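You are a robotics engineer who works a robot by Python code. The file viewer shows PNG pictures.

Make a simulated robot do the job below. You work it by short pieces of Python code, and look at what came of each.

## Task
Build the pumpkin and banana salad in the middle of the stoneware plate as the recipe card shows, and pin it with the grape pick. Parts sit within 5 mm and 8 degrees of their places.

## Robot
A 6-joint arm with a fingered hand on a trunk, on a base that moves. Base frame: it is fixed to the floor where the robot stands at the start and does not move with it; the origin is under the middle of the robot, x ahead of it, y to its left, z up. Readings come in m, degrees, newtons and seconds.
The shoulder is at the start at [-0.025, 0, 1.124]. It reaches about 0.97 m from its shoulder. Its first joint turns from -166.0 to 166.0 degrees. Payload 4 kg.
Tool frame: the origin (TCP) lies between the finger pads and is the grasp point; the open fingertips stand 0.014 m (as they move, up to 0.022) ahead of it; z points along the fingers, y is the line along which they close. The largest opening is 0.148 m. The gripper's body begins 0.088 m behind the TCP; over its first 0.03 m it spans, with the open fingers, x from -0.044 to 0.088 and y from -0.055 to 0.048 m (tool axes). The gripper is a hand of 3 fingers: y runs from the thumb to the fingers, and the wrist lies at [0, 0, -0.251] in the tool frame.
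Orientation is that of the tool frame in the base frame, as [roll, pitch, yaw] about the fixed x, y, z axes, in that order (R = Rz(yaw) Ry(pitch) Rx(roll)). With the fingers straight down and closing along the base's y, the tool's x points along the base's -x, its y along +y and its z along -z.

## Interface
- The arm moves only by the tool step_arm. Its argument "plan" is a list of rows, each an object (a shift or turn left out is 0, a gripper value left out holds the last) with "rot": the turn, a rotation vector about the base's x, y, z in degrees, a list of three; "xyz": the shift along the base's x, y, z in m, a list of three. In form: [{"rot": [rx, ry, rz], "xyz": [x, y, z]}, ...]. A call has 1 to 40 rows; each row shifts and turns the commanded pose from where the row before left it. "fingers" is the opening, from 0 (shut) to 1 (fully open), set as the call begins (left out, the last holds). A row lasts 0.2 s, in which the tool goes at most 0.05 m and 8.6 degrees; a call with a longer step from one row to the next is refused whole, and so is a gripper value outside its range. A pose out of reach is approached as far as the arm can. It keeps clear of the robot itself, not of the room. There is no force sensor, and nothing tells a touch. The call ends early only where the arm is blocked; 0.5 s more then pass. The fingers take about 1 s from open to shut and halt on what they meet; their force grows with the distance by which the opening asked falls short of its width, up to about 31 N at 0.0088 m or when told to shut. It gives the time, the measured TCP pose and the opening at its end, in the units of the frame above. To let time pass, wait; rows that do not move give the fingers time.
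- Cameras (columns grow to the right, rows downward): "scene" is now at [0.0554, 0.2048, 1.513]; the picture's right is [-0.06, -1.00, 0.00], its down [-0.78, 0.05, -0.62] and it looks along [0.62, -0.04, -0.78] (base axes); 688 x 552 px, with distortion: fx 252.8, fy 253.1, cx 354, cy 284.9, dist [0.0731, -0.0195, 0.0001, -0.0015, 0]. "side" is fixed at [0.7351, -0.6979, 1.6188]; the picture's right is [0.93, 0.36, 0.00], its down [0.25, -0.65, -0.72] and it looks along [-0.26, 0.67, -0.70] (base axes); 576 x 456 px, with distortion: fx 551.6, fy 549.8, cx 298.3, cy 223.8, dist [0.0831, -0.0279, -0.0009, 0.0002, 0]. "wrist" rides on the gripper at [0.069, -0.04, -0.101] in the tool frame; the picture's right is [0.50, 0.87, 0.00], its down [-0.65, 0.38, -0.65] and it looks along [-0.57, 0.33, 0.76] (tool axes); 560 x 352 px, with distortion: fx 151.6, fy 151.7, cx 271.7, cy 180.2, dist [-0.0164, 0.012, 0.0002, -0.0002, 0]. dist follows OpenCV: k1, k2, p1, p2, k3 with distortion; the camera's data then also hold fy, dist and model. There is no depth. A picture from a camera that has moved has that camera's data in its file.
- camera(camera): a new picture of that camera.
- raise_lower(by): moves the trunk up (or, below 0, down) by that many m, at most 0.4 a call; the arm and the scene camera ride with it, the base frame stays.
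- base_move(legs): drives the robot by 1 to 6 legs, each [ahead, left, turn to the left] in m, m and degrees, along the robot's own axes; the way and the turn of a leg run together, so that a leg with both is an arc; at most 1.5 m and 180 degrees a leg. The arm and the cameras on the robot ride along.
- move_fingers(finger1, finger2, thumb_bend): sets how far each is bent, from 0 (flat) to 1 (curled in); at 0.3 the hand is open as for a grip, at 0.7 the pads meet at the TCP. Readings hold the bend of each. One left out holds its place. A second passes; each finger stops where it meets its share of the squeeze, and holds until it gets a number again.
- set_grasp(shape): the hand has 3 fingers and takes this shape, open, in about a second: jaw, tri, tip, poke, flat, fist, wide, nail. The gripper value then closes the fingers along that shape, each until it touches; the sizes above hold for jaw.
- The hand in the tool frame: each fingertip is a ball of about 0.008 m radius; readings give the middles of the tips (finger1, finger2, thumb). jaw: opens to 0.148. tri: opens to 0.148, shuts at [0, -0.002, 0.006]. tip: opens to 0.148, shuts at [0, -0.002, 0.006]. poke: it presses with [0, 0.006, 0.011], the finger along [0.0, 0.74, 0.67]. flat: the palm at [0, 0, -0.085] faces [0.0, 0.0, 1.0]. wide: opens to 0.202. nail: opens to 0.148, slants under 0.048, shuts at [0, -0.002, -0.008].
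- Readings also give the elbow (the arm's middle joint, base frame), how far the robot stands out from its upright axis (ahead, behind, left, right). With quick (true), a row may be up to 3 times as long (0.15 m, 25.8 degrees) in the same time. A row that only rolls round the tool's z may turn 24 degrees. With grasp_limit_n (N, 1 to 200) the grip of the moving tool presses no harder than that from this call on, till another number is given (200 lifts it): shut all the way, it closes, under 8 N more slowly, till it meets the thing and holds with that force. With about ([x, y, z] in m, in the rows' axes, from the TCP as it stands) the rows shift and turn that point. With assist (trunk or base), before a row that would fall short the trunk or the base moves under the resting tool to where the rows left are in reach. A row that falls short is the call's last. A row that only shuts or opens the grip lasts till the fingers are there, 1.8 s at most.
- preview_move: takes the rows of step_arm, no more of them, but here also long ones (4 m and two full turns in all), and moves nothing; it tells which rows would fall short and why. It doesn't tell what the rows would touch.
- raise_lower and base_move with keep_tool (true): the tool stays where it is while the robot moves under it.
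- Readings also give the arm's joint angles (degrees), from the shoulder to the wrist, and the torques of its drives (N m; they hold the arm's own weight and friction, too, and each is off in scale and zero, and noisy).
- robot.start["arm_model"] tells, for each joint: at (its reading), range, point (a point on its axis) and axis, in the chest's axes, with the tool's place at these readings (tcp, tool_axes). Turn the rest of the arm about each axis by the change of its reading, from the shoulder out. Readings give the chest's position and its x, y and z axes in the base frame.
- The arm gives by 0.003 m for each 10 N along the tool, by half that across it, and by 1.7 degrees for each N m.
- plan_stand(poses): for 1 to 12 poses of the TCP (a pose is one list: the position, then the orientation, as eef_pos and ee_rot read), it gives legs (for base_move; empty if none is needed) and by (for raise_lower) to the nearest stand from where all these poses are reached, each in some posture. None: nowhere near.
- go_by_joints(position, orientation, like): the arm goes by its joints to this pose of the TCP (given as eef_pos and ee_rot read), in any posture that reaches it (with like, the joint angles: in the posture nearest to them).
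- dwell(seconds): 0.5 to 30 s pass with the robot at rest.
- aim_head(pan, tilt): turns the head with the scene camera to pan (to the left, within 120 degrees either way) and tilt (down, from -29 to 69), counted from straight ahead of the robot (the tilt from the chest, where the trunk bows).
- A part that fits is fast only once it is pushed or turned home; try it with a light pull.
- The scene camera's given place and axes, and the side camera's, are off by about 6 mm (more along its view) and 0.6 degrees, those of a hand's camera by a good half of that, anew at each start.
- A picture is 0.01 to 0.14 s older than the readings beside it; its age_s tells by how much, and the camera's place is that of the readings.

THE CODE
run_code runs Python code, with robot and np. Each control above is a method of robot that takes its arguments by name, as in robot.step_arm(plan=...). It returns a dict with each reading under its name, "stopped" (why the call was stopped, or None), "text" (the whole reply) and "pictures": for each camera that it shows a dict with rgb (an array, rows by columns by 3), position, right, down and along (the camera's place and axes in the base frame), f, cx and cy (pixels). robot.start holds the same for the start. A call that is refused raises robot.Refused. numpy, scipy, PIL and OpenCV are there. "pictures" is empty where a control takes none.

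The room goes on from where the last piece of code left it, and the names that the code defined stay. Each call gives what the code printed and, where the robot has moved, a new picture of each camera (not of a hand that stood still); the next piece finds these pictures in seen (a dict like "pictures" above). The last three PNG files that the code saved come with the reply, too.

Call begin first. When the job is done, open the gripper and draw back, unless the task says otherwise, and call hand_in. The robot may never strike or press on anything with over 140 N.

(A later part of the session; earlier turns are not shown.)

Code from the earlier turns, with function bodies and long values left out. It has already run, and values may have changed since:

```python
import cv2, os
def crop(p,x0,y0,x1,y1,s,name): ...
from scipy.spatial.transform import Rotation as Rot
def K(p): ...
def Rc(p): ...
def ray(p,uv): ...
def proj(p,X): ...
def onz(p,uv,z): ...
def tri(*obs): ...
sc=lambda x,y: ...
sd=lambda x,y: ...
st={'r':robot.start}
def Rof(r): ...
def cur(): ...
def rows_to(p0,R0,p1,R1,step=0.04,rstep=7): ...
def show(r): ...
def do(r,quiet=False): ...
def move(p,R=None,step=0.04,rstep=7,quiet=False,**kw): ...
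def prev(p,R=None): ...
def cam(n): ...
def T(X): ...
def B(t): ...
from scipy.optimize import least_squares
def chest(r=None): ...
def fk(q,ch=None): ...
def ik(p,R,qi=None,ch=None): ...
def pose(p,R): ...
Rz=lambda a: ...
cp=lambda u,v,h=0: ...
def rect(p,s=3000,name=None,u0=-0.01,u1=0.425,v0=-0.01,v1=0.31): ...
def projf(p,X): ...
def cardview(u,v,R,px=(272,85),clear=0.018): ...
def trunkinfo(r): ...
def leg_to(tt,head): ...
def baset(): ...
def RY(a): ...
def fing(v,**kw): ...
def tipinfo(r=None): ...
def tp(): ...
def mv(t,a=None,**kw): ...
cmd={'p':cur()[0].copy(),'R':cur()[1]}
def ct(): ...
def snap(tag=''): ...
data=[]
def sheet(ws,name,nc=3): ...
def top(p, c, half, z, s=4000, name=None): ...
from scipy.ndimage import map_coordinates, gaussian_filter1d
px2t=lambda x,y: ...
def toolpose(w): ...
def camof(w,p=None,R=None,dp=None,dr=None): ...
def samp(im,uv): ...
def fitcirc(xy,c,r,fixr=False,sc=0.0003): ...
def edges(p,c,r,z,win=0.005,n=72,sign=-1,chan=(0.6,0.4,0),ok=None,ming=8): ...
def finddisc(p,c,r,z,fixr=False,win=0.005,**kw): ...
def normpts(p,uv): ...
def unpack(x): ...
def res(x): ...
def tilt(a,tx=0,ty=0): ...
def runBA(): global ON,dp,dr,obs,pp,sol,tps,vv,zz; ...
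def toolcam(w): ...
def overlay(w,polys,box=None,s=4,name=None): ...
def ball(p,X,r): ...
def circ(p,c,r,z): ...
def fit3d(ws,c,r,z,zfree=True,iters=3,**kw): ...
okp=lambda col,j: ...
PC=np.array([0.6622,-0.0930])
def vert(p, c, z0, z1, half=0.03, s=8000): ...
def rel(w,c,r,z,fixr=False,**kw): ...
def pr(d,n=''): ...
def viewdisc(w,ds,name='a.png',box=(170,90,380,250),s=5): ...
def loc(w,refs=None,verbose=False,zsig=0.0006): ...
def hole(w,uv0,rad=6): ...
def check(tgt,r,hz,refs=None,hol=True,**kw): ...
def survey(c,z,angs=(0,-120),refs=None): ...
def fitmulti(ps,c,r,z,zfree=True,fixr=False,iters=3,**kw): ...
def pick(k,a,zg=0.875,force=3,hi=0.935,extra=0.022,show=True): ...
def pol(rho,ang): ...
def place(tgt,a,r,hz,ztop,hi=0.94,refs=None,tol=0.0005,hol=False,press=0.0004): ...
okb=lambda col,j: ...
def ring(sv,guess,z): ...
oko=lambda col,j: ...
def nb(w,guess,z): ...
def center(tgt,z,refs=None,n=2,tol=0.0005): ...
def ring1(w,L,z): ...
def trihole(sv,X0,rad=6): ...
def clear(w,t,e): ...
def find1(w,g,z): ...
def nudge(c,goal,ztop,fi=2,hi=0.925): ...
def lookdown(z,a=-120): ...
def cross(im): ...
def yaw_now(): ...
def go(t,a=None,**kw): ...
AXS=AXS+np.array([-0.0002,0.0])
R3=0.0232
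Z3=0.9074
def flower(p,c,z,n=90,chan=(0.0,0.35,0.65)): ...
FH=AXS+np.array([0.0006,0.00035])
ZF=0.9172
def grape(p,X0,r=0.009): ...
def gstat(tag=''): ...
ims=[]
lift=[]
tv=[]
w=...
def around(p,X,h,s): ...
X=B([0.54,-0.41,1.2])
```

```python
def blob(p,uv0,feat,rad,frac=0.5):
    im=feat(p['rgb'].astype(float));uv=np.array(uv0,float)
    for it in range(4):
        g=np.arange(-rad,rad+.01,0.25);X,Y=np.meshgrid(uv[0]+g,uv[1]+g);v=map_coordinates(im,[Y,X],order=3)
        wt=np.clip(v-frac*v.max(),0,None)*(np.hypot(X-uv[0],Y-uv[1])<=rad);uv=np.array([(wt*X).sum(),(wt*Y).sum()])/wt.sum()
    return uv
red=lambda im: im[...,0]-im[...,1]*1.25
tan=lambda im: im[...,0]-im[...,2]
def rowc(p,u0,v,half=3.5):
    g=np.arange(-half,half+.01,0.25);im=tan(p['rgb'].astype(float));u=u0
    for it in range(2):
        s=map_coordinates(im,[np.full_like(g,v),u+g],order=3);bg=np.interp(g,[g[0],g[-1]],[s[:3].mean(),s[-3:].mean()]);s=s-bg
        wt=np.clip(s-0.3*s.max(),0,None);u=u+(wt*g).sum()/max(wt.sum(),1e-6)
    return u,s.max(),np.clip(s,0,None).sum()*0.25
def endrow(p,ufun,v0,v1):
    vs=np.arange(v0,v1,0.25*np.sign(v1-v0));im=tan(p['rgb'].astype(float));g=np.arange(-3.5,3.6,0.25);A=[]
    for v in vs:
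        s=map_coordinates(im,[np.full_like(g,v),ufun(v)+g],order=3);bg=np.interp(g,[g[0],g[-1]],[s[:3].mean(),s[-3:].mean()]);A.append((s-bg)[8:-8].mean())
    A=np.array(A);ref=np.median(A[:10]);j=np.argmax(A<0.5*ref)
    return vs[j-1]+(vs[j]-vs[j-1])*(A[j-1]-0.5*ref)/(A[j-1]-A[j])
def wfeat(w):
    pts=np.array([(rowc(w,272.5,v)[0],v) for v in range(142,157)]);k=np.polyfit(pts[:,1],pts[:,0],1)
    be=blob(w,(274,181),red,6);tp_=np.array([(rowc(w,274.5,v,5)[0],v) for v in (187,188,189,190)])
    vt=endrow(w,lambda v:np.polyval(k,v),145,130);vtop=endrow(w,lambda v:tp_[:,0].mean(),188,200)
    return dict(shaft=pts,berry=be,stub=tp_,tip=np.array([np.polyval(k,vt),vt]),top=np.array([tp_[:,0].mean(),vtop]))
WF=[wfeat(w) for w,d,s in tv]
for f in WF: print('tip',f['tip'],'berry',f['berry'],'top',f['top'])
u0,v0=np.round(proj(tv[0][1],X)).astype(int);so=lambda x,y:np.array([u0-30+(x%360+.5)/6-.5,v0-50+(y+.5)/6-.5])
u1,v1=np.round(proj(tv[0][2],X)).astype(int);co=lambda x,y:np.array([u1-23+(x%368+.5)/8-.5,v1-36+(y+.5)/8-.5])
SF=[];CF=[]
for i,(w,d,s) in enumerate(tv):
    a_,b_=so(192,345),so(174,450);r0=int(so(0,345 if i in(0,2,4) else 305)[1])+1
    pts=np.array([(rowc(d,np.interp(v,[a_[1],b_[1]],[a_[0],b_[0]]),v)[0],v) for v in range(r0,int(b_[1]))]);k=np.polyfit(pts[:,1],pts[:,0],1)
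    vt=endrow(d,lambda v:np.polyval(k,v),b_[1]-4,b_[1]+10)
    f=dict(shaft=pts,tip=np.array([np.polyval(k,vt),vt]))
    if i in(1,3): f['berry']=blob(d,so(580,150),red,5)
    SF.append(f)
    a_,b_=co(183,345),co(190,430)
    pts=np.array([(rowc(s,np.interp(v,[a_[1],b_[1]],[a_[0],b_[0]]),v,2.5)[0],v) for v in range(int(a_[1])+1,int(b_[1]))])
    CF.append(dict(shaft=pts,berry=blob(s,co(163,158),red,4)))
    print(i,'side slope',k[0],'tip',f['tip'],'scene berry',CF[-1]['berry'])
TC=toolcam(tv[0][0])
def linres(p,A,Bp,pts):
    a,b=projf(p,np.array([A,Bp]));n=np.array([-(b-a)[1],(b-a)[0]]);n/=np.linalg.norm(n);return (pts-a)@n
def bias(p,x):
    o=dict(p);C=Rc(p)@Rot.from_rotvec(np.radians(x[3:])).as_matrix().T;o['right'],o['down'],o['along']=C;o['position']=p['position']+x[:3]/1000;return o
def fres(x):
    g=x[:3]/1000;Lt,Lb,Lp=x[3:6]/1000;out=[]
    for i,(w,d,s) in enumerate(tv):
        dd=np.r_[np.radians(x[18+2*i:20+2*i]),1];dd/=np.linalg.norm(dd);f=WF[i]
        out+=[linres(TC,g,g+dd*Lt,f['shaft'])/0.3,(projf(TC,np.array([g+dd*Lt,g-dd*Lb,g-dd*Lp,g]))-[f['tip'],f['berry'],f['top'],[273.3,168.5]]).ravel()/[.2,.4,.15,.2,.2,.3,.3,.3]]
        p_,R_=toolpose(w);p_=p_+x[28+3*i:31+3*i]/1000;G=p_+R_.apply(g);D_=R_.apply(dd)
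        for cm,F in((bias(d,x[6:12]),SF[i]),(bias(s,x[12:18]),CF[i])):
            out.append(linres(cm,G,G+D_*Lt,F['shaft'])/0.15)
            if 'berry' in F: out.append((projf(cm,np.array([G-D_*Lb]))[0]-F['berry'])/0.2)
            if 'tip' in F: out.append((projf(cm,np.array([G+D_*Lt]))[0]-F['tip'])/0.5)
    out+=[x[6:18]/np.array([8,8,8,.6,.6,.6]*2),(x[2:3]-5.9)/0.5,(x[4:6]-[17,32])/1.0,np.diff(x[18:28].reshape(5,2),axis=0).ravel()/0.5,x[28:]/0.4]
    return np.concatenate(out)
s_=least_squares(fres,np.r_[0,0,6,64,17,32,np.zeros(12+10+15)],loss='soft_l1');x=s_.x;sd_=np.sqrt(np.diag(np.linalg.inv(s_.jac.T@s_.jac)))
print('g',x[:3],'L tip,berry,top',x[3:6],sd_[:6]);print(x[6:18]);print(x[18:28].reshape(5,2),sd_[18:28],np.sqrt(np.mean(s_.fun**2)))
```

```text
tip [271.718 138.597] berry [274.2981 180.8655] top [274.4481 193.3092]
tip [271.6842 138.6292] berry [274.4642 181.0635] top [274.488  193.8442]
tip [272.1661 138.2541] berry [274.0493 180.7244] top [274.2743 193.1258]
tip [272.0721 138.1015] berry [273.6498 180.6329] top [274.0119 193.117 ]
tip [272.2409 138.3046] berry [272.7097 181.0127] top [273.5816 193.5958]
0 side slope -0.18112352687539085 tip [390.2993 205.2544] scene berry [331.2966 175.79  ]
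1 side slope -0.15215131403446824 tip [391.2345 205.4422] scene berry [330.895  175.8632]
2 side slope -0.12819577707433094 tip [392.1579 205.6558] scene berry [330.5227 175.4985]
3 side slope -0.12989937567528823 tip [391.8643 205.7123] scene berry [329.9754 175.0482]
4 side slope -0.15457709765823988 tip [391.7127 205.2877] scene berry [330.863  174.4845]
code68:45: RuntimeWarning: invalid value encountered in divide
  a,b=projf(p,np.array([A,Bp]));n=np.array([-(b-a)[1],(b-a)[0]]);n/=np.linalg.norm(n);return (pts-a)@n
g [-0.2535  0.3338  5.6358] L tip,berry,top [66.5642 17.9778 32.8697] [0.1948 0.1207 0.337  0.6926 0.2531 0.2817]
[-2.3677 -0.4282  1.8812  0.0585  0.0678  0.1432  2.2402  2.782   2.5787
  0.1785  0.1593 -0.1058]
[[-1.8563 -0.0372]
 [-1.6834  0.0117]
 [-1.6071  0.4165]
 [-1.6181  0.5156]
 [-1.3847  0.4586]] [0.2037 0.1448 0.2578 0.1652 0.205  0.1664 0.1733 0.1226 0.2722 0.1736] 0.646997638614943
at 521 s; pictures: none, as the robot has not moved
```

```python
G0=x[:3]/1000;LT,LB,LP=x[3:6]/1000;DD=x[26:28].copy()
def pickpose(w,use_tip=True,rows=range(142,157)):
    pts=np.array([(rowc(w,272.5,v)[0],v) for v in rows]);k=np.polyfit(pts[:,1],pts[:,0],1) if len(pts)>2 else None
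    stub=np.array([(rowc(w,274,v,5)[0],v) for v in (187,188,189,190)]);vtop=endrow(w,lambda v:stub[:,0].mean(),188,200)
    be=blob(w,(274,181),red,6);tip=None
    if use_tip: vt=endrow(w,lambda v:np.polyval(k,v),145,130);tip=np.array([np.polyval(k,vt),vt])
    def f(y):
        dd=np.r_[np.radians(y[:2]),1];dd/=np.linalg.norm(dd);g=G0+y[2:5]/1000
        out=[linres(TC,g,g+dd*LT,stub)/0.3,(projf(TC,np.array([g-dd*LP,g-dd*LB]))[:,1]-[vtop,be[1]])/0.3,y[2:5]/0.15]
        if len(pts): out.append(linres(TC,g,g+dd*LT,pts)/0.4)
        if use_tip: out.append((projf(TC,np.array([g+dd*LT]))[0,1:]-tip[1])/0.3)
        return np.concatenate(out)
    y=least_squares(f,np.r_[DD,0,0,0]).x;dd=np.r_[np.radians(y[:2]),1];dd/=np.linalg.norm(dd)
    return G0+y[2:5]/1000,dd,dict(tip=tip,top=(stub[:,0].mean(),vtop),berry=be)
for w,d,s in tv: g,dd,f=pickpose(w);print(np.degrees(dd[:2]),g*1000)
def plumb(a,dd):
    R=RY(a);v=R.apply(dd);ax=np.cross(v,[0,0,-1.]);return Rot.from_rotvec(ax)*R
TG=AXS+np.array([0.0003,0.00015])
go([0.56,-0.36,1.2],-90,quiet=True,step=0.03);go([0.64,-0.25,1.03],quiet=True,step=0.025);go(np.r_[TG,1.01],quiet=True,step=0.02)
w=snap();g,dd,f=pickpose(w);print(np.degrees(dd[:2]),f)
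AP=-90
go(ct(),plumb(AP,dd),quiet=True)
def pstat(use_tip=True,rows=range(142,157),quiet=False):
    w=snap('ins');p,t=loc(w);R=toolpose(w)[1];g,dd,f=pickpose(w,use_tip,rows)
    G=t+T(R.apply(g));D_=T(R.apply(dd));tip=G+D_*LT
    if not quiet: print('grape',np.round((G[:2]-TG)*1000,1),'z %.1f'%(G[2]*1000),'tip',np.round((tip[:2]-TG)*1000,1),'z %.1f'%(tip[2]*1000),'lean',np.round(np.degrees(D_[:2]),2),'in hand',np.round(np.degrees(dd[:2]),2),'cmd',np.round(ct()*1000,1),'top px',np.round(f['top'],1))
    return w,p,G,D_,tip,dd
w,p,G,D_,tip,dd=pstat()
overlay(w,[(projf(p,B(np.array([G,tip]))),(255,0,0)),(circ(p,FH,0.0037,ZF),(255,0,255))],(240,105,305,200),9,'a.png');
```

```text
[-2.0099 -0.0616] [-0.255   0.3659  5.6211]
[-1.7514 -0.1016] [-0.2893  0.4732  5.5487]
[-1.6339  0.2629] [-0.1547  0.3883  5.6822]
[-1.4593  0.3675] [-0.1723  0.3054  5.7048]
[-1.2355  0.5206] [-0.3609  0.2217  5.608 ]
[-3.599   2.8486] {'tip': array([273.0535, 142.2776]), 'top': (np.float64(273.35061897773306), np.float64(193.5883555081488)), 'berry': array([272.9317, 180.8368])}
grape [-1.1 -2.8] z 1005.5 tip [-1.9 -4.5] z 939.0 lean [-0.61 -1.41] in hand [-5.12  2.24] cmd [ 662.7  -92.5 1010. ] top px [273.3 193.7]
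at 528 s; pictures: scene, wrist, side, a.png
```

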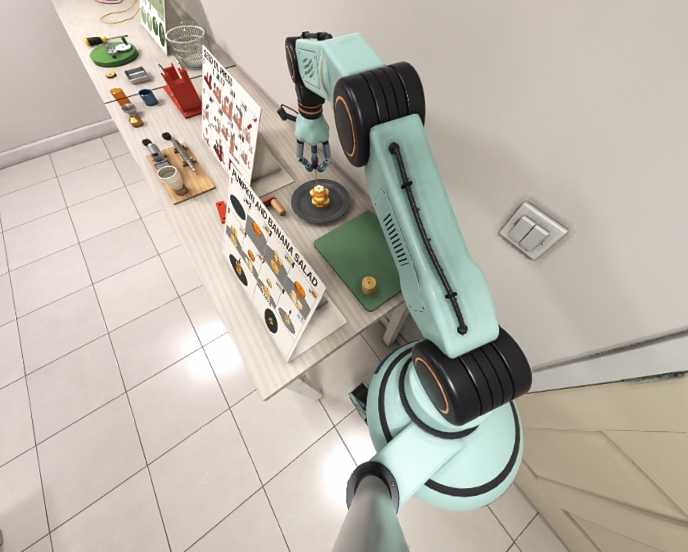

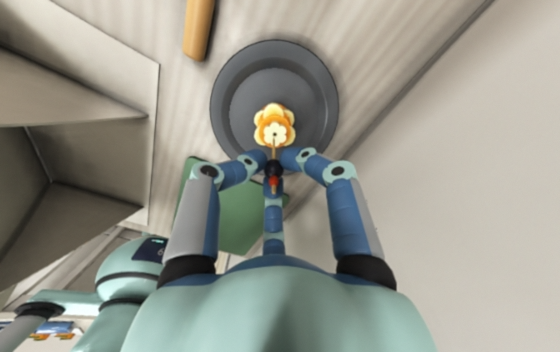

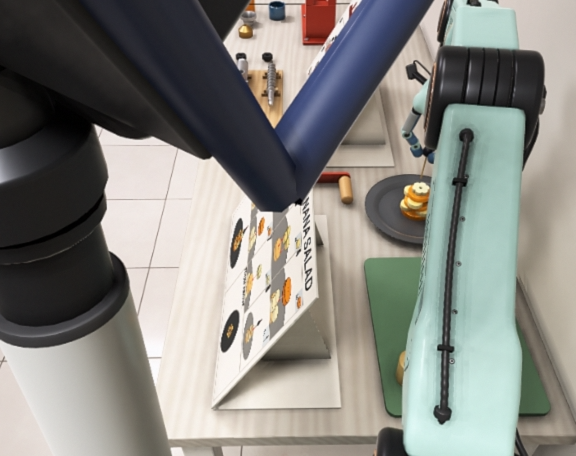

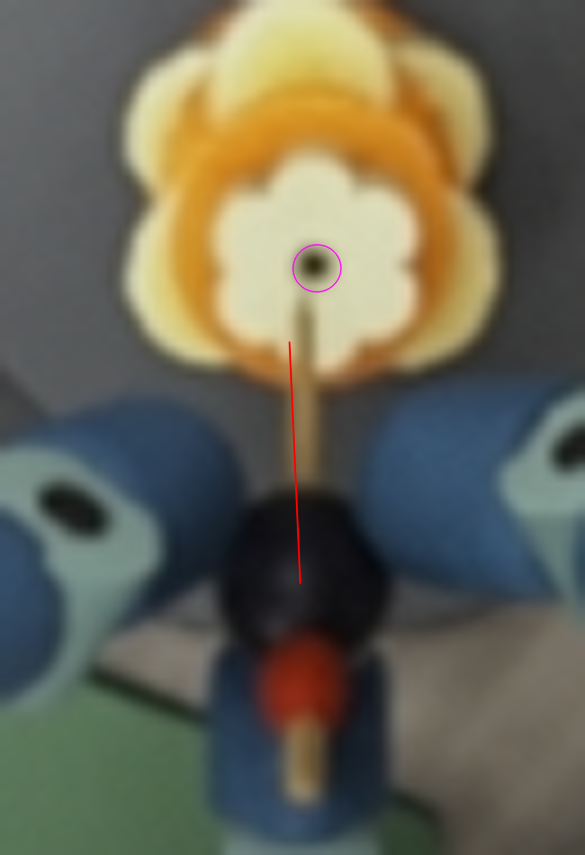

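```python
side_=np.array([-0.05,-0.031])
go(np.r_[TG+side_,1.005],AP,quiet=True,step=0.015)
for i in range(3):
    w,p,G,D_,tip,dd=pstat()
    if i<2: go(ct(),plumb(AP,dd),quiet=True)
overlay(w,[(projf(p,B(np.array([G-D_*LP,tip]))),(255,0,0))],(240,105,305,200),9,'a.png');
```

```text
grape [-52.  -32.9] z 999.7 tip [-50.6 -33.1] z 933.2 lean [ 1.23 -0.15] in hand [-0.52  1.21] cmd [ 612.7 -123.5 1005. ] top px [273.3 193.7]
grape [-51.2 -33.2] z 999.5 tip [-51.3 -32.9] z 932.9 lean [-0.06  0.28] in hand [-0.55  1.22] cmd [ 612.7 -123.5 1005. ] top px [273.3 193.6]
grape [-51.1 -32.9] z 999.6 tip [-51.2 -32.5] z 933.1 lean [-0.08  0.32] in hand [-0.51  1.21] cmd [ 612.7 -123.5 1005. ] top px [273.3 193.6]
at 530 s; pictures: scene, wrist, side, a.png
```

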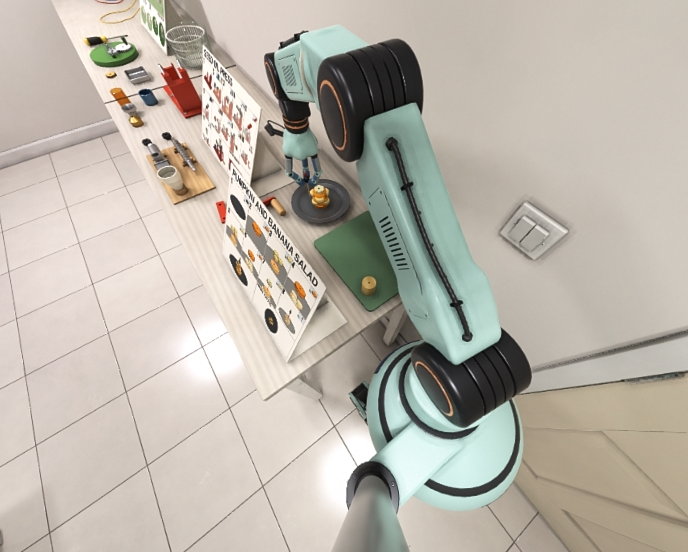

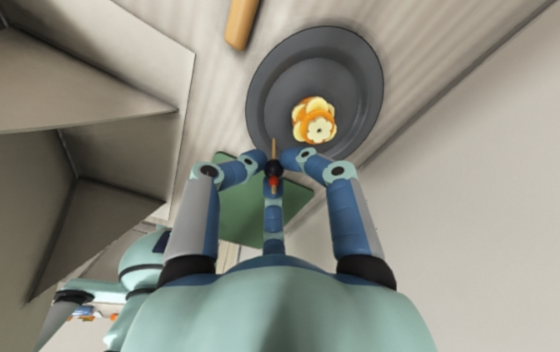

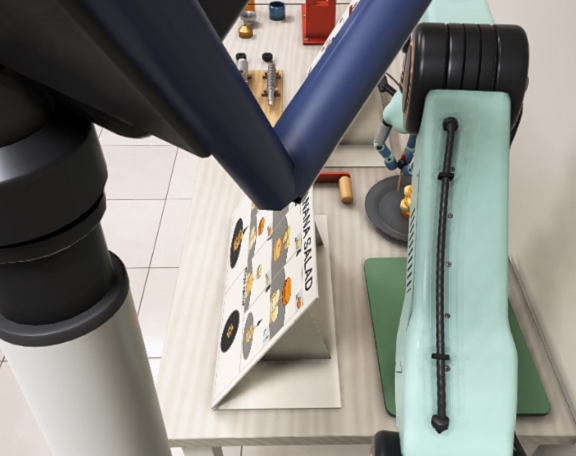

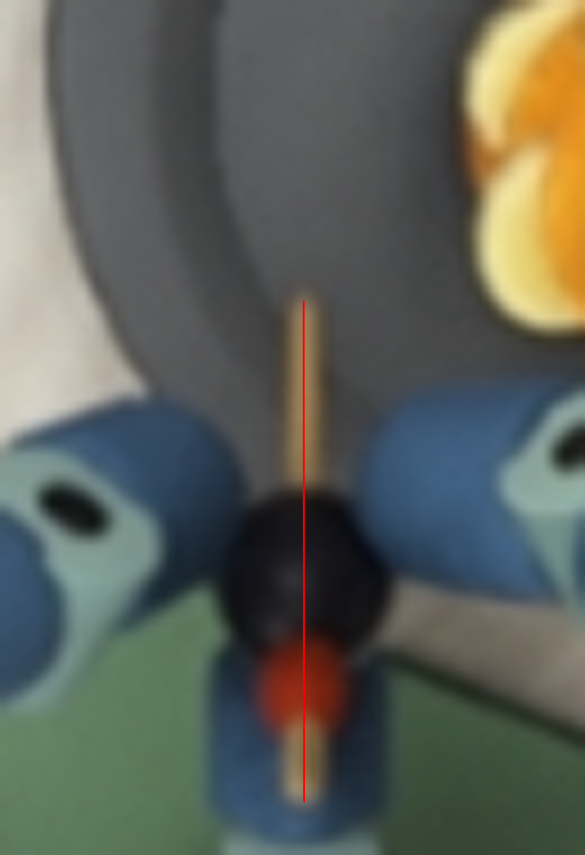

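```python
g_,DIR,f_=pickpose(w);G1=g_.copy();TOP0=np.array(f_['top']);DD=np.degrees(DIR[:2])
Rp=Rot.from_rotvec(np.cross(B(D_),[0,0,-1.])*0.7)*cmd['R']
def pstat2():
    w=snap('ins');p,t=loc(w);R=toolpose(w)[1]
    stub=np.array([(rowc(w,274,v,5)[0],v) for v in (187,188,189,190)]);vtop=endrow(w,lambda v:stub[:,0].mean(),188,200)
    G=t+T(R.apply(G1));D_=T(R.apply(DIR));tip=G+D_*LT
    print('grape',np.round((G[:2]-TG)*1000,1),'z %.1f'%(G[2]*1000),'tip',np.round((tip[:2]-TG)*1000,1),'z %.1f'%(tip[2]*1000),'lean',np.round(np.degrees(D_[:2]),2),'cmd',np.round(ct()*1000,1),'top moved px',np.round([stub[:,0].mean(),vtop]-TOP0,1),'tq',st['r']['joint torques'][1::2])
    return w,p,G,D_,tip
def pview(w,p,G,tip,s=7): return overlay(w,[(projf(p,B(np.array([tip]))),(255,0,0)),(circ(p,FH,0.0037,ZF),(255,0,255))],(243,110,303,200),s)
go(np.r_[TG+[0.001,0.0005],1.003],Rp,quiet=True,step=0.012);w,p,G,D_,tip=pstat2()
go(ct()-np.r_[tip[:2]-TG,tip[2]-0.9245],quiet=True,step=0.004);w,p,G,D_,tip=pstat2()
go(ct()-np.r_[(tip[:2]-TG)*0.8,tip[2]-0.9215],quiet=True,step=0.002);w,p,G,D_,tip=pstat2()
for i in range(3):
    if np.linalg.norm(tip[:2]-TG)<0.0004: break
    go(ct()-np.r_[(tip[:2]-TG)*0.8,0],quiet=True);w,p,G,D_,tip=pstat2()
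sheet([pview(w,p,G,tip,9),overlay(w,[],(243,110,303,200),9)],'a.png',2)
```

```text
grape [-0.5 -1.5] z 997.5 tip [-0.5 -1.1] z 930.9 lean [-0.06  0.26] cmd [ 663.7  -92.  1003. ] top moved px [0.  0.5] tq [-25.69, -7.52, 0.01]
grape [-0.1  0.1] z 991.3 tip [-0.2  0.4] z 924.7 lean [-0.05  0.31] cmd [664.2 -90.8 996.6] top moved px [0.  0.5] tq [-27.0, -7.17, 0.01]
grape [0.1 0.2] z 988.5 tip [-0.   0.5] z 922.0 lean [-0.08  0.27] cmd [664.4 -91.2 993.4] top moved px [-0.   0.4] tq [-26.4, -7.09, 0.01]
grape [-0.4 -0.9] z 987.9 tip [-0.5 -0.5] z 921.3 lean [-0.09  0.3 ] cmd [664.4 -91.6 993.4] top moved px [-0.   0.4] tq [-26.5, -7.15, 0.02]
grape [-0.1 -0.1] z 988.0 tip [-0.2  0.4] z 921.5 lean [-0.09  0.39] cmd [664.7 -91.1 993.4] top moved px [-0.1  0.4] tq [-26.1, -7.47, 0.14]
grape [ 0.1 -0. ] z 987.9 tip [-0.   0.3] z 921.3 lean [-0.09  0.34] cmd [664.9 -91.4 993.4] top moved px [-0.1  0.4] tq [-26.66, -7.18, 0.07]
at 534 s; pictures: scene, wrist, side, a.png
```

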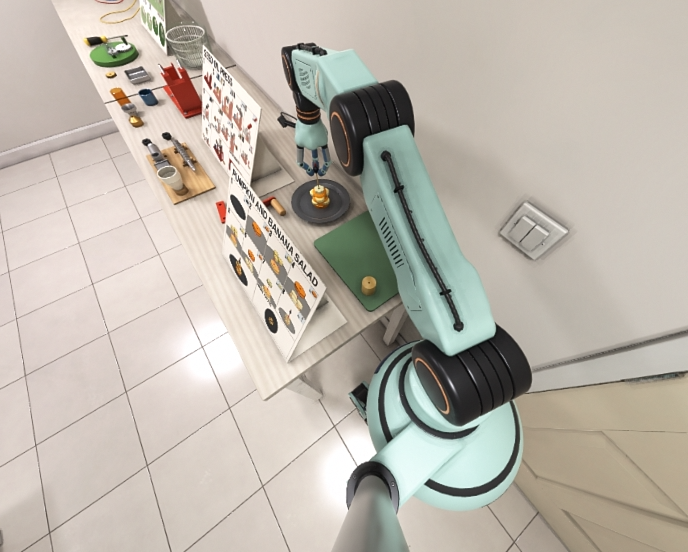

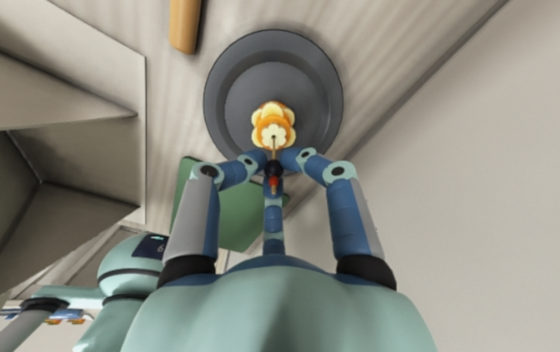

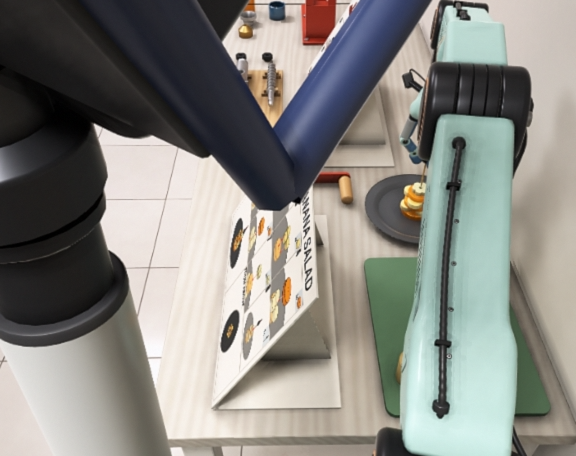

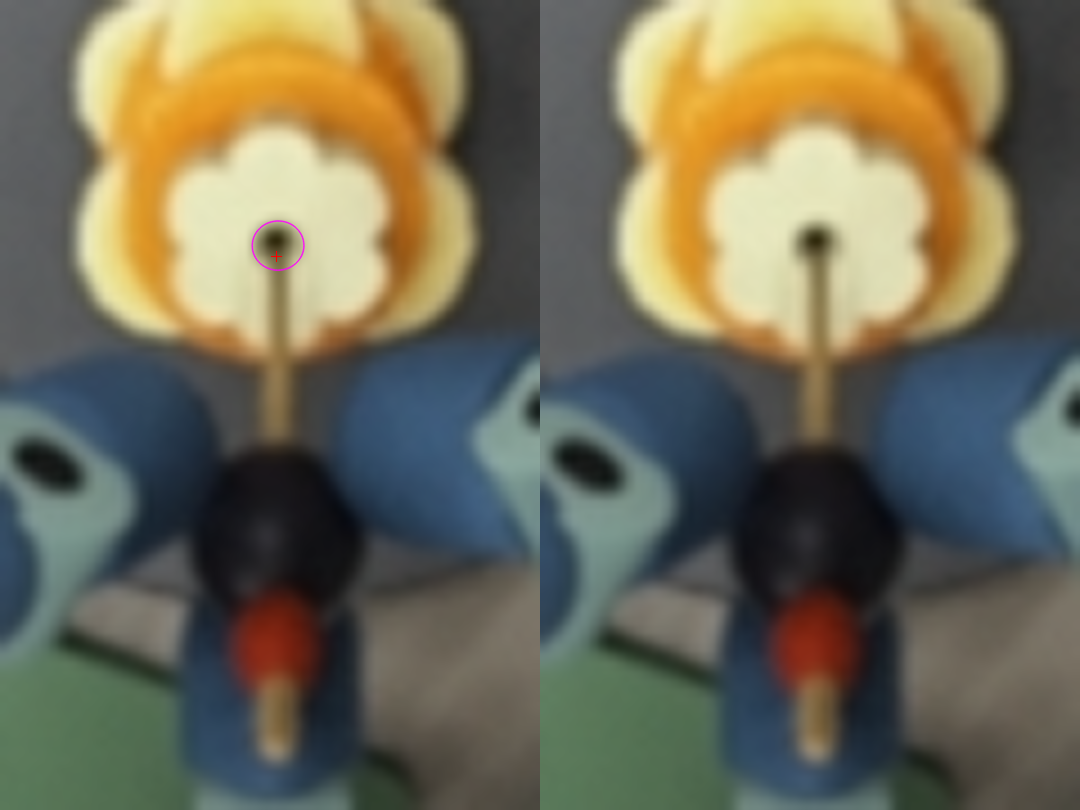

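```python
ims=[]
def feed(dz,gain=0.5):
    global w,p,G,D_,tip
    mid=(G+D_*(G[2]-0.905)/abs(D_[2]))[:2] if tip[2]<0.905 else tip[:2]
    go(ct()-np.r_[(mid-TG)*gain,dz],quiet=True,step=0.0015);w,p,G,D_,tip=pstat2();flower(p,FH,ZF);ims.append(overlay(w,[],(243,110,303,200),6))
for dz in (0.004,0.004,0.004,0.004,0.005): feed(dz)
sheet(ims,'a.png',5)
```

```text
grape [ 0.2 -1.7] z 984.9 tip [ 0.2 -1.3] z 918.3 lean [-0.07  0.33] cmd [664.9 -91.6 989.4] top moved px [-0.1  0.4] tq [-25.92, -7.4, 0.16]
   flower c-axis [0.5 0.4] notch r 14.2 tip r 16.9 petal angle 1.3 n 88 med 0.13
grape [-0.3 -0.7] z 980.2 tip [-0.4 -0.3] z 913.6 lean [-0.09  0.28] cmd [664.8 -91.  985.4] top moved px [-0.1  0.4] tq [-26.62, -7.49, 0.09]
   flower c-axis [0.4 0.6] notch r 14.3 tip r 16.9 petal angle 1.4 n 89 med 0.13
grape [0.1 0.2] z 976.6 tip [-0.   0.6] z 910.0 lean [-0.06  0.33] cmd [665.  -90.8 981.4] top moved px [-0.   0.4] tq [-26.66, -7.49, 0.07]
   flower c-axis [0.4 0.4] notch r 14.0 tip r 16.9 petal angle 1.4 n 89 med 0.15
grape [0.1 0.4] z 973.0 tip [0.1 0.7] z 906.4 lean [0.01 0.31] cmd [665.  -91.1 977.4] top moved px [-0.   0.5] tq [-26.53, -7.19, 0.03]
   flower c-axis [0.3 0.5] notch r 14.2 tip r 17.0 petal angle 1.5 n 88 med 0.16
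grape [-0.2 -0.4] z 968.0 tip [-0.3 -0.1] z 901.4 lean [-0.07  0.3 ] cmd [665.  -91.4 972.4] top moved px [-0.1  0.4] tq [-26.72, -7.47, 0.03]
   flower c-axis [0.5 0.6] notch r 14.1 tip r 17.0 petal angle 1.4 n 82 med 0.15
at 539 s; pictures: scene, wrist, side, a.png
```

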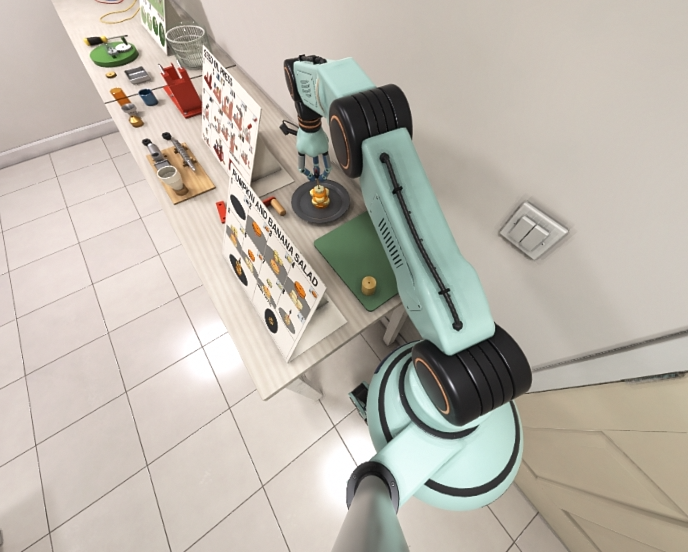

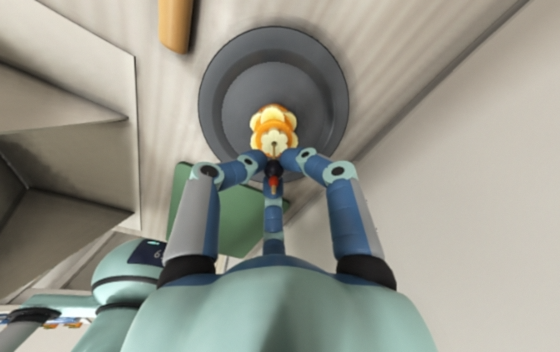

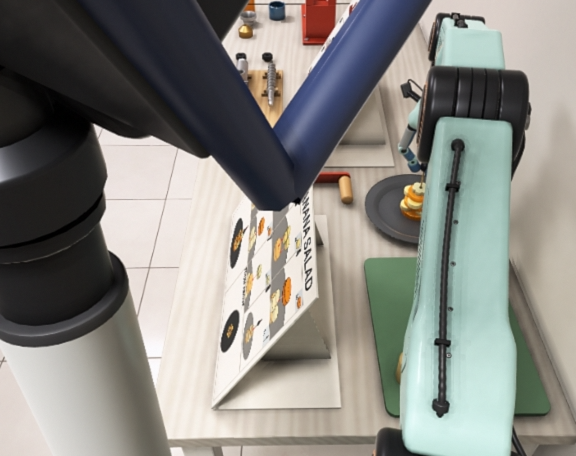

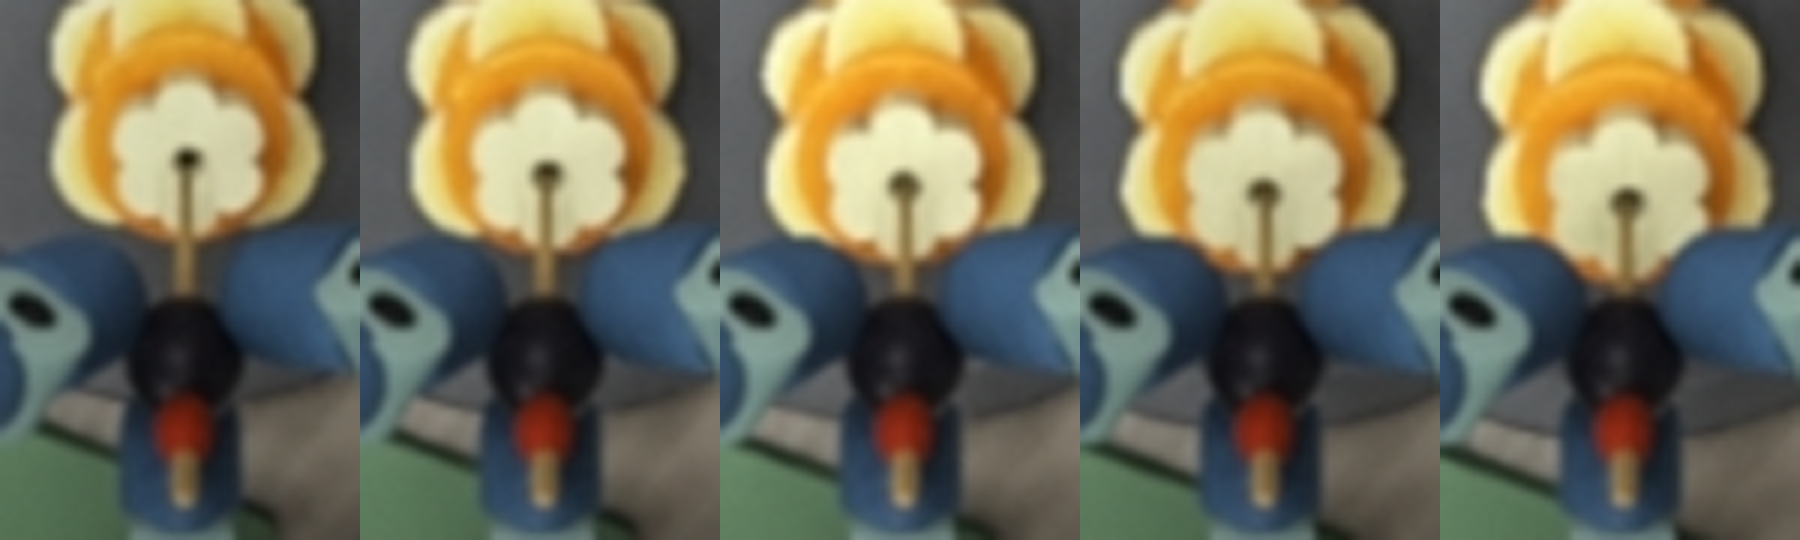

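```python
ims=[]
for dz in (0.006,0.006,0.005,0.006,0.006,0.005):
    feed(dz,0.4)
    if np.linalg.norm(G[:2]-TG)>0.002: break
sheet(ims,'a.png',6)
```

```text
grape [-0.3 -0.3] z 961.4 tip [-0.4  0.1] z 894.9 lean [-0.06  0.34] cmd [665.1 -91.4 966.4] top moved px [0.1 0.3] tq [-26.59, -7.05, 0.02]
   flower c-axis [0.5 0.6] notch r 14.1 tip r 17.0 petal angle 1.1 n 70 med 0.17
grape [-0.3 -0.4] z 956.1 tip [-0.4 -0.1] z 889.5 lean [-0.08  0.34] cmd [665.2 -91.4 960.4] top moved px [ 0.9 -0.4] tq [-26.35, -6.81, 0.06]
   flower c-axis [0.  0.4] notch r 14.3 tip r 16.7 petal angle 2.5 n 65 med 0.33
grape [-0.2 -0.5] z 950.9 tip [-0.3 -0.1] z 884.3 lean [-0.1  0.3] cmd [665.4 -91.4 955.4] top moved px [ 0.7 -0.3] tq [-26.39, -7.0, 0.02]
   flower c-axis [-1.9  3.2] notch r 14.1 tip r 16.1 petal angle 1.2 n 63 med 0.41
grape [-0.2 -0.3] z 944.5 tip [-0.3  0.1] z 878.0 lean [-0.09  0.3 ] cmd [665.5 -91.3 949.4] top moved px [ 0.7 -0.2] tq [-26.19, -7.02, 0.02]
   flower c-axis [-3.1  5.1] notch r 11.4 tip r 14.6 petal angle 2.2 n 58 med 0.38
grape [-0.3 -0.5] z 938.7 tip [-0.4 -0.1] z 872.2 lean [-0.07  0.32] cmd [665.6 -91.2 943.4] top moved px [-0.7  0.9] tq [-26.68, -6.94, -0.01]
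   flower c-axis [-2.3  3.9] notch r 12.6 tip r 15.8 petal angle 2.4 n 37 med 0.26
grape [-0.4 -0.4] z 933.8 tip [-0.4 -0. ] z 867.2 lean [-0.01  0.31] cmd [665.7 -91.1 938.4] top moved px [-0.7  0.9] tq [-26.58, -7.01, 0.01]
   flower c-axis [-3.   4.7] notch r 12.2 tip r 15.2 petal angle 1.5 n 31 med 0.19
at 546 s; pictures: scene, wrist, side
```

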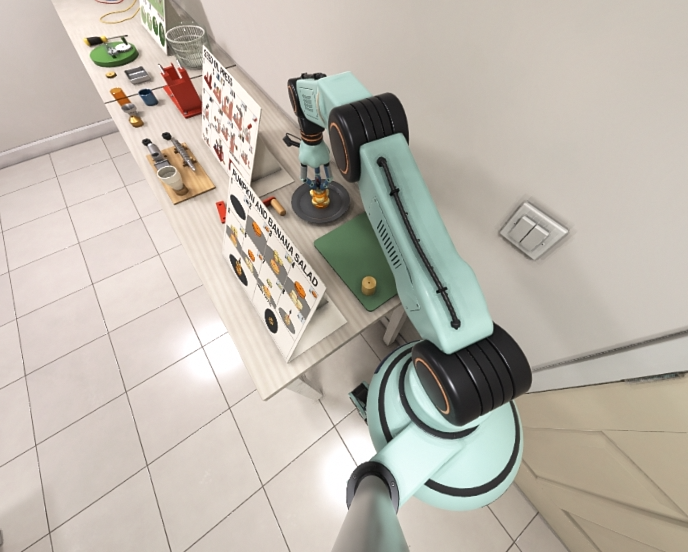

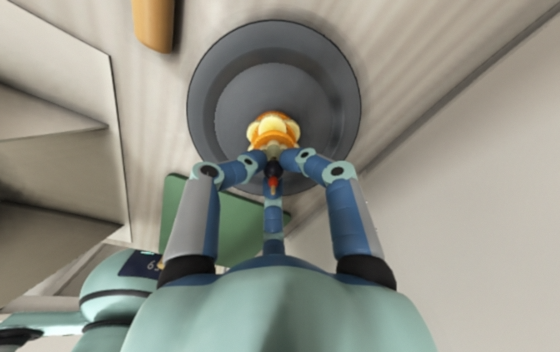

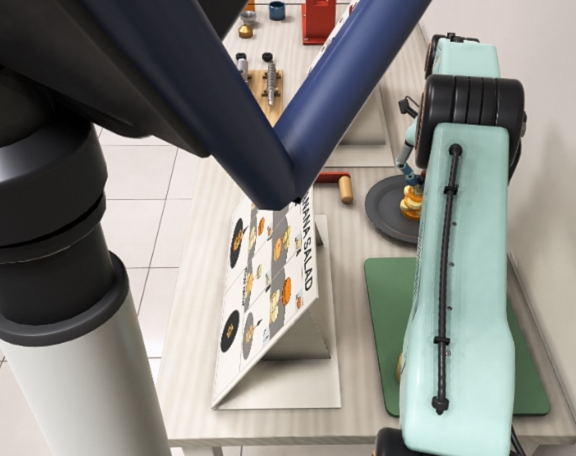

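```python
ws=[d for d in data if d['tag']=='ins'][-6:]
def stackov(w,box=(238,100,308,200),s=7):
    p,t=loc(w);th=np.linspace(0,2*np.pi,120);rr=0.0138+0.003*np.abs(np.cos(3*(th-np.radians(1.5))))
    fl=projf(p,B(np.c_[FH[0]+rr*np.cos(th),FH[1]+rr*np.sin(th),np.full(120,ZF)]))
    return overlay(w,[(fl,(255,0,255)),(circ(p,AXS+[0.0004,0.0002],R3,Z3),(0,255,255))],box,s)
sheet([stackov(w) for w in ws],'a.png',3)
```

```text
at 546 s; pictures: a.png
```

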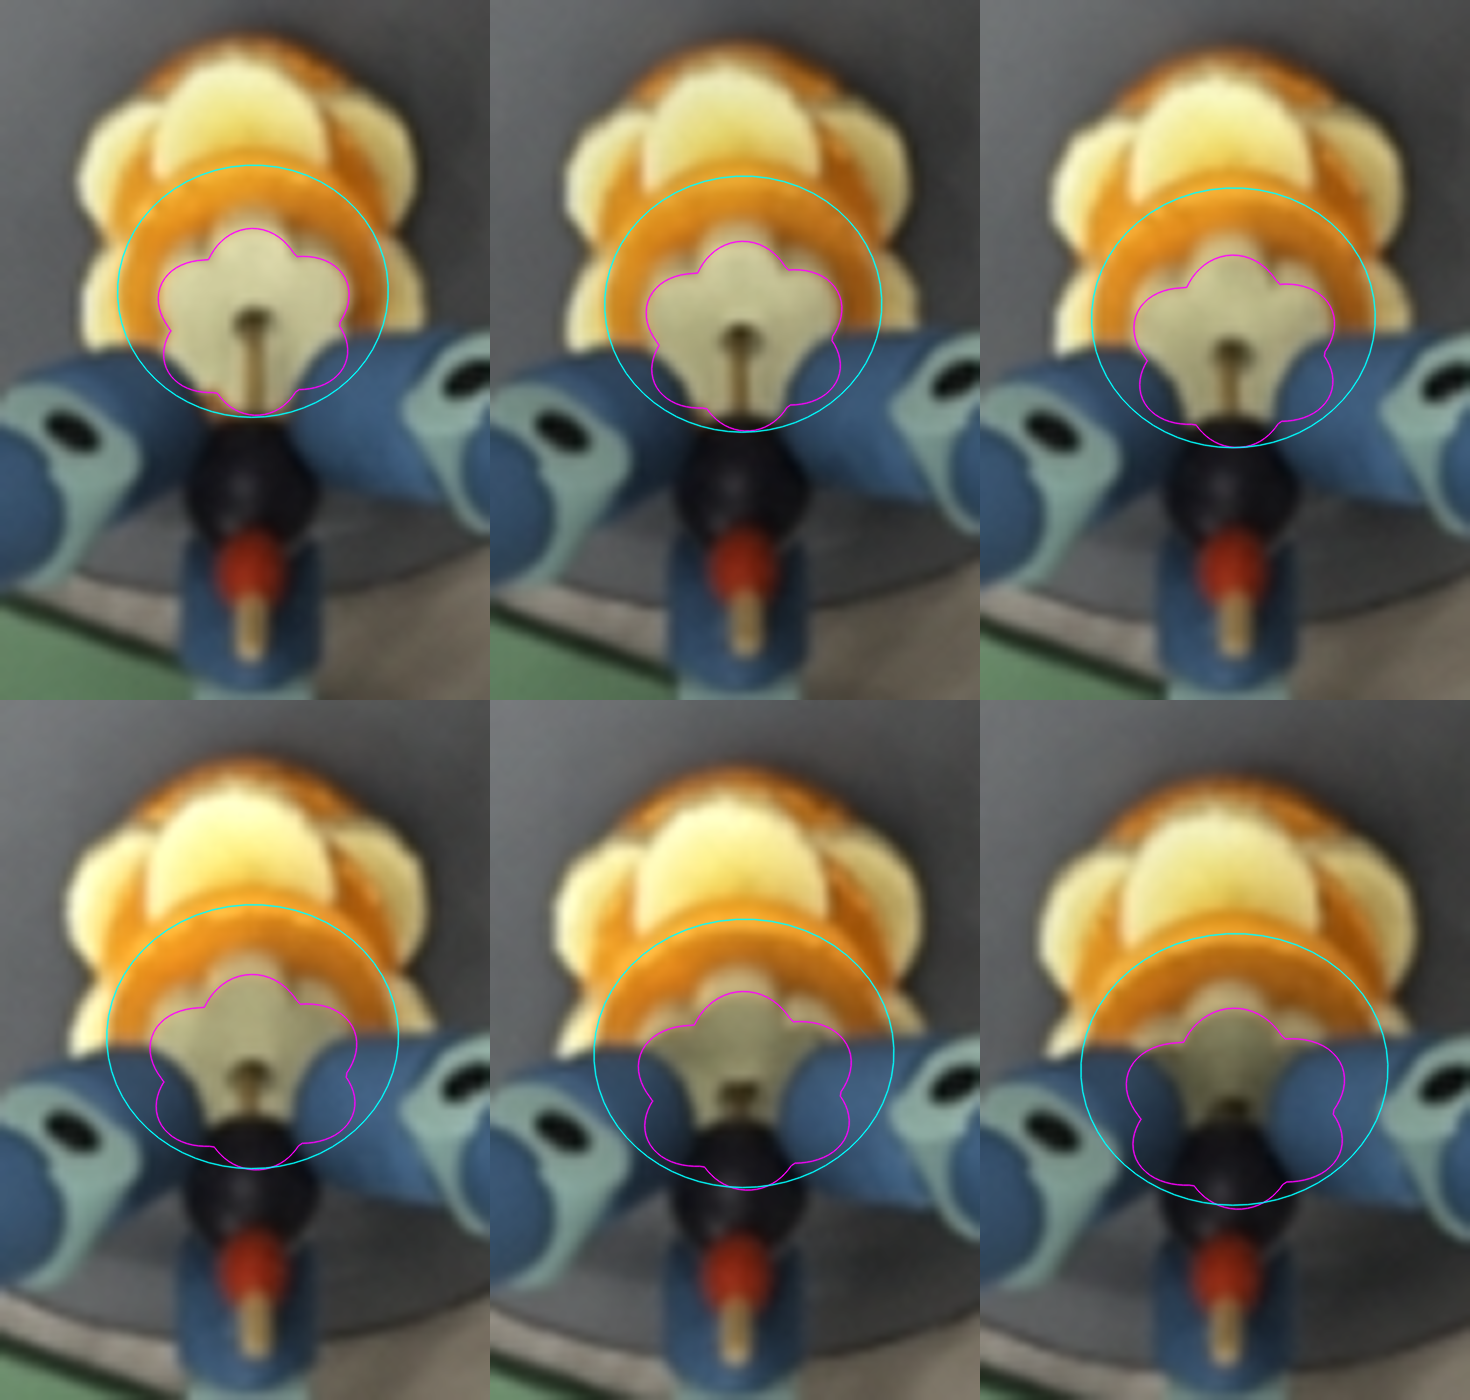

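```python
ws=[]
for dz in (0.003,0.002,0.0015,0.001,0.001):
    go(ct()-np.r_[(G[:2]-TG)*0.3,dz],quiet=True,step=0.001);w,p,G,D_,tip=pstat2();ws.append(w)
    print('    berry',np.round(blob(w,(274,181),red,6),2),'gap',st['r']['finger_gap'])
    if G[2]-(ct()[2]-0.0046)>0.0016: break
sheet([stackov(w) for w in ws[-3:]],'a.png',3)
```

```text
grape [-0.3 -0.2] z 930.5 tip [-0.4  0.2] z 863.9 lean [-0.09  0.32] cmd [665.9 -91.  935.4] top moved px [-0.7  0.9] tq [-26.46, -7.06, 0.05]
    berry [272.39 181.52] gap 0.0151
grape [-0.3 -0.1] z 928.3 tip [-0.3  0.3] z 861.7 lean [-0.03  0.33] cmd [665.9 -91.  933.4] top moved px [-0.7  0.8] tq [-26.65, -6.97, 0.02]
    berry [272.39 181.53] gap 0.0151
grape [-0.2 -0.3] z 927.4 tip [-0.3  0.2] z 860.9 lean [-0.01  0.44] cmd [666.  -90.9 931.9] top moved px [-0.6  0.7] tq [-25.3, -6.46, -0.06]
    berry [272.5  181.45] gap 0.0152
grape [-0.1 -0.6] z 926.9 tip [-0.1 -0.1] z 860.3 lean [0.01 0.44] cmd [666.1 -90.8 930.9] top moved px [-0.6  1. ] tq [-23.92, -5.86, 0.05]
    berry [272.45 181.52] gap 0.0159
grape [-0.1 -0.6] z 926.9 tip [-0.1 -0.2] z 860.3 lean [0.02 0.38] cmd [666.1 -90.7 929.9] top moved px [0.1 1. ] tq [-23.82, -6.11, 0.0]
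    berry [272.77 181.63] gap 0.0159
at 550 s; pictures: scene, wrist, side, a.png
```

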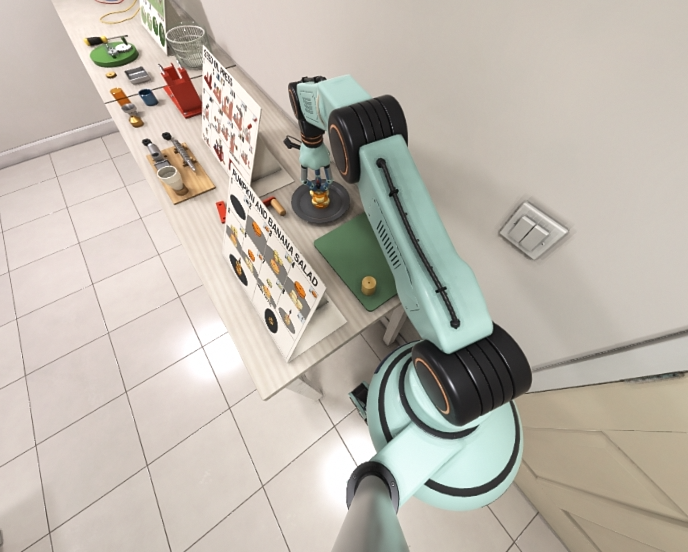

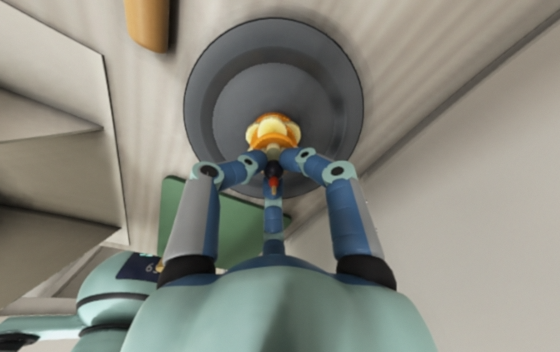

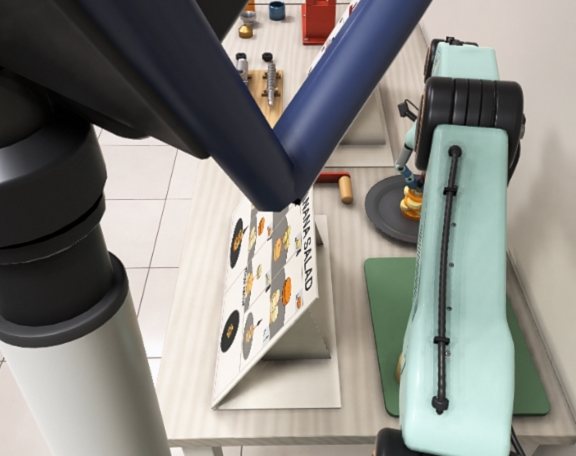

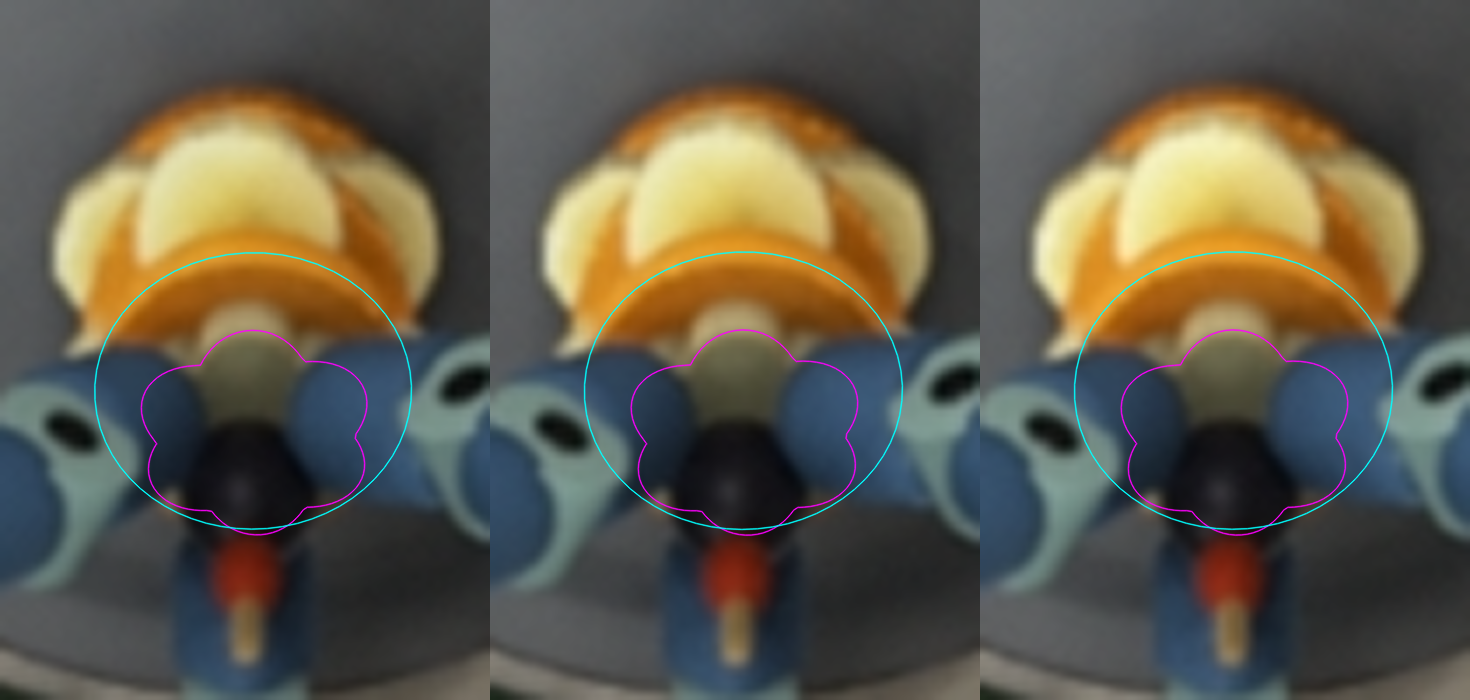

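```python
go(ct()+[0,0,0.0025],quiet=True,step=0.001);w,p,G,D_,tip=pstat2()
fing(0.2);do(robot.dwell(seconds=0.5),True);fing(0.55)
go(ct()+[0,0,0.02],quiet=True,step=0.005);go(np.r_[AXS,0.985],-90,quiet=True,step=0.012);fing(0.7)
sv=survey(AXS,0.975,(-150,-90,-30,30,90))
ob=[]
for w,p in sv:
    uv,r2,n=grape(p,np.r_[TG,0.9268]);ob.append((p,uv))
X,e=tri(*ob);X=T(X);print('grape - plate centre',(X[:2]-PC)*1000,'z',X[2]*1000,e)
sheet([stackov(w,(232,100,316,195),6) for w,p in sv],'a.png',3)
```

```text
grape [ 0.1 -0.3] z 927.2 tip [0.1 0.1] z 860.6 lean [-0.01  0.35] cmd [666.1 -90.7 932.4] top moved px [0.4 1.2] tq [-26.12, -7.02, 0.02]
loc off [ 0.77 -1.37  0.44] n [160] med 0.16
loc off [-0.46 -1.21  1.54] n [162] med 0.14
loc off [ 0.32 -1.37  1.05] n [154] med 0.23
loc off [-0.36 -1.08  0.92] n [155] med 0.14
loc off [-0.49 -1.36  0.03] n [159] med 0.25
grape - plate centre [0.4031 0.9826] z 926.568112427068 [0.1, 0.3, 0.0, 0.1, 0.1]
at 568 s; pictures: scene, wrist, side, a.png
```

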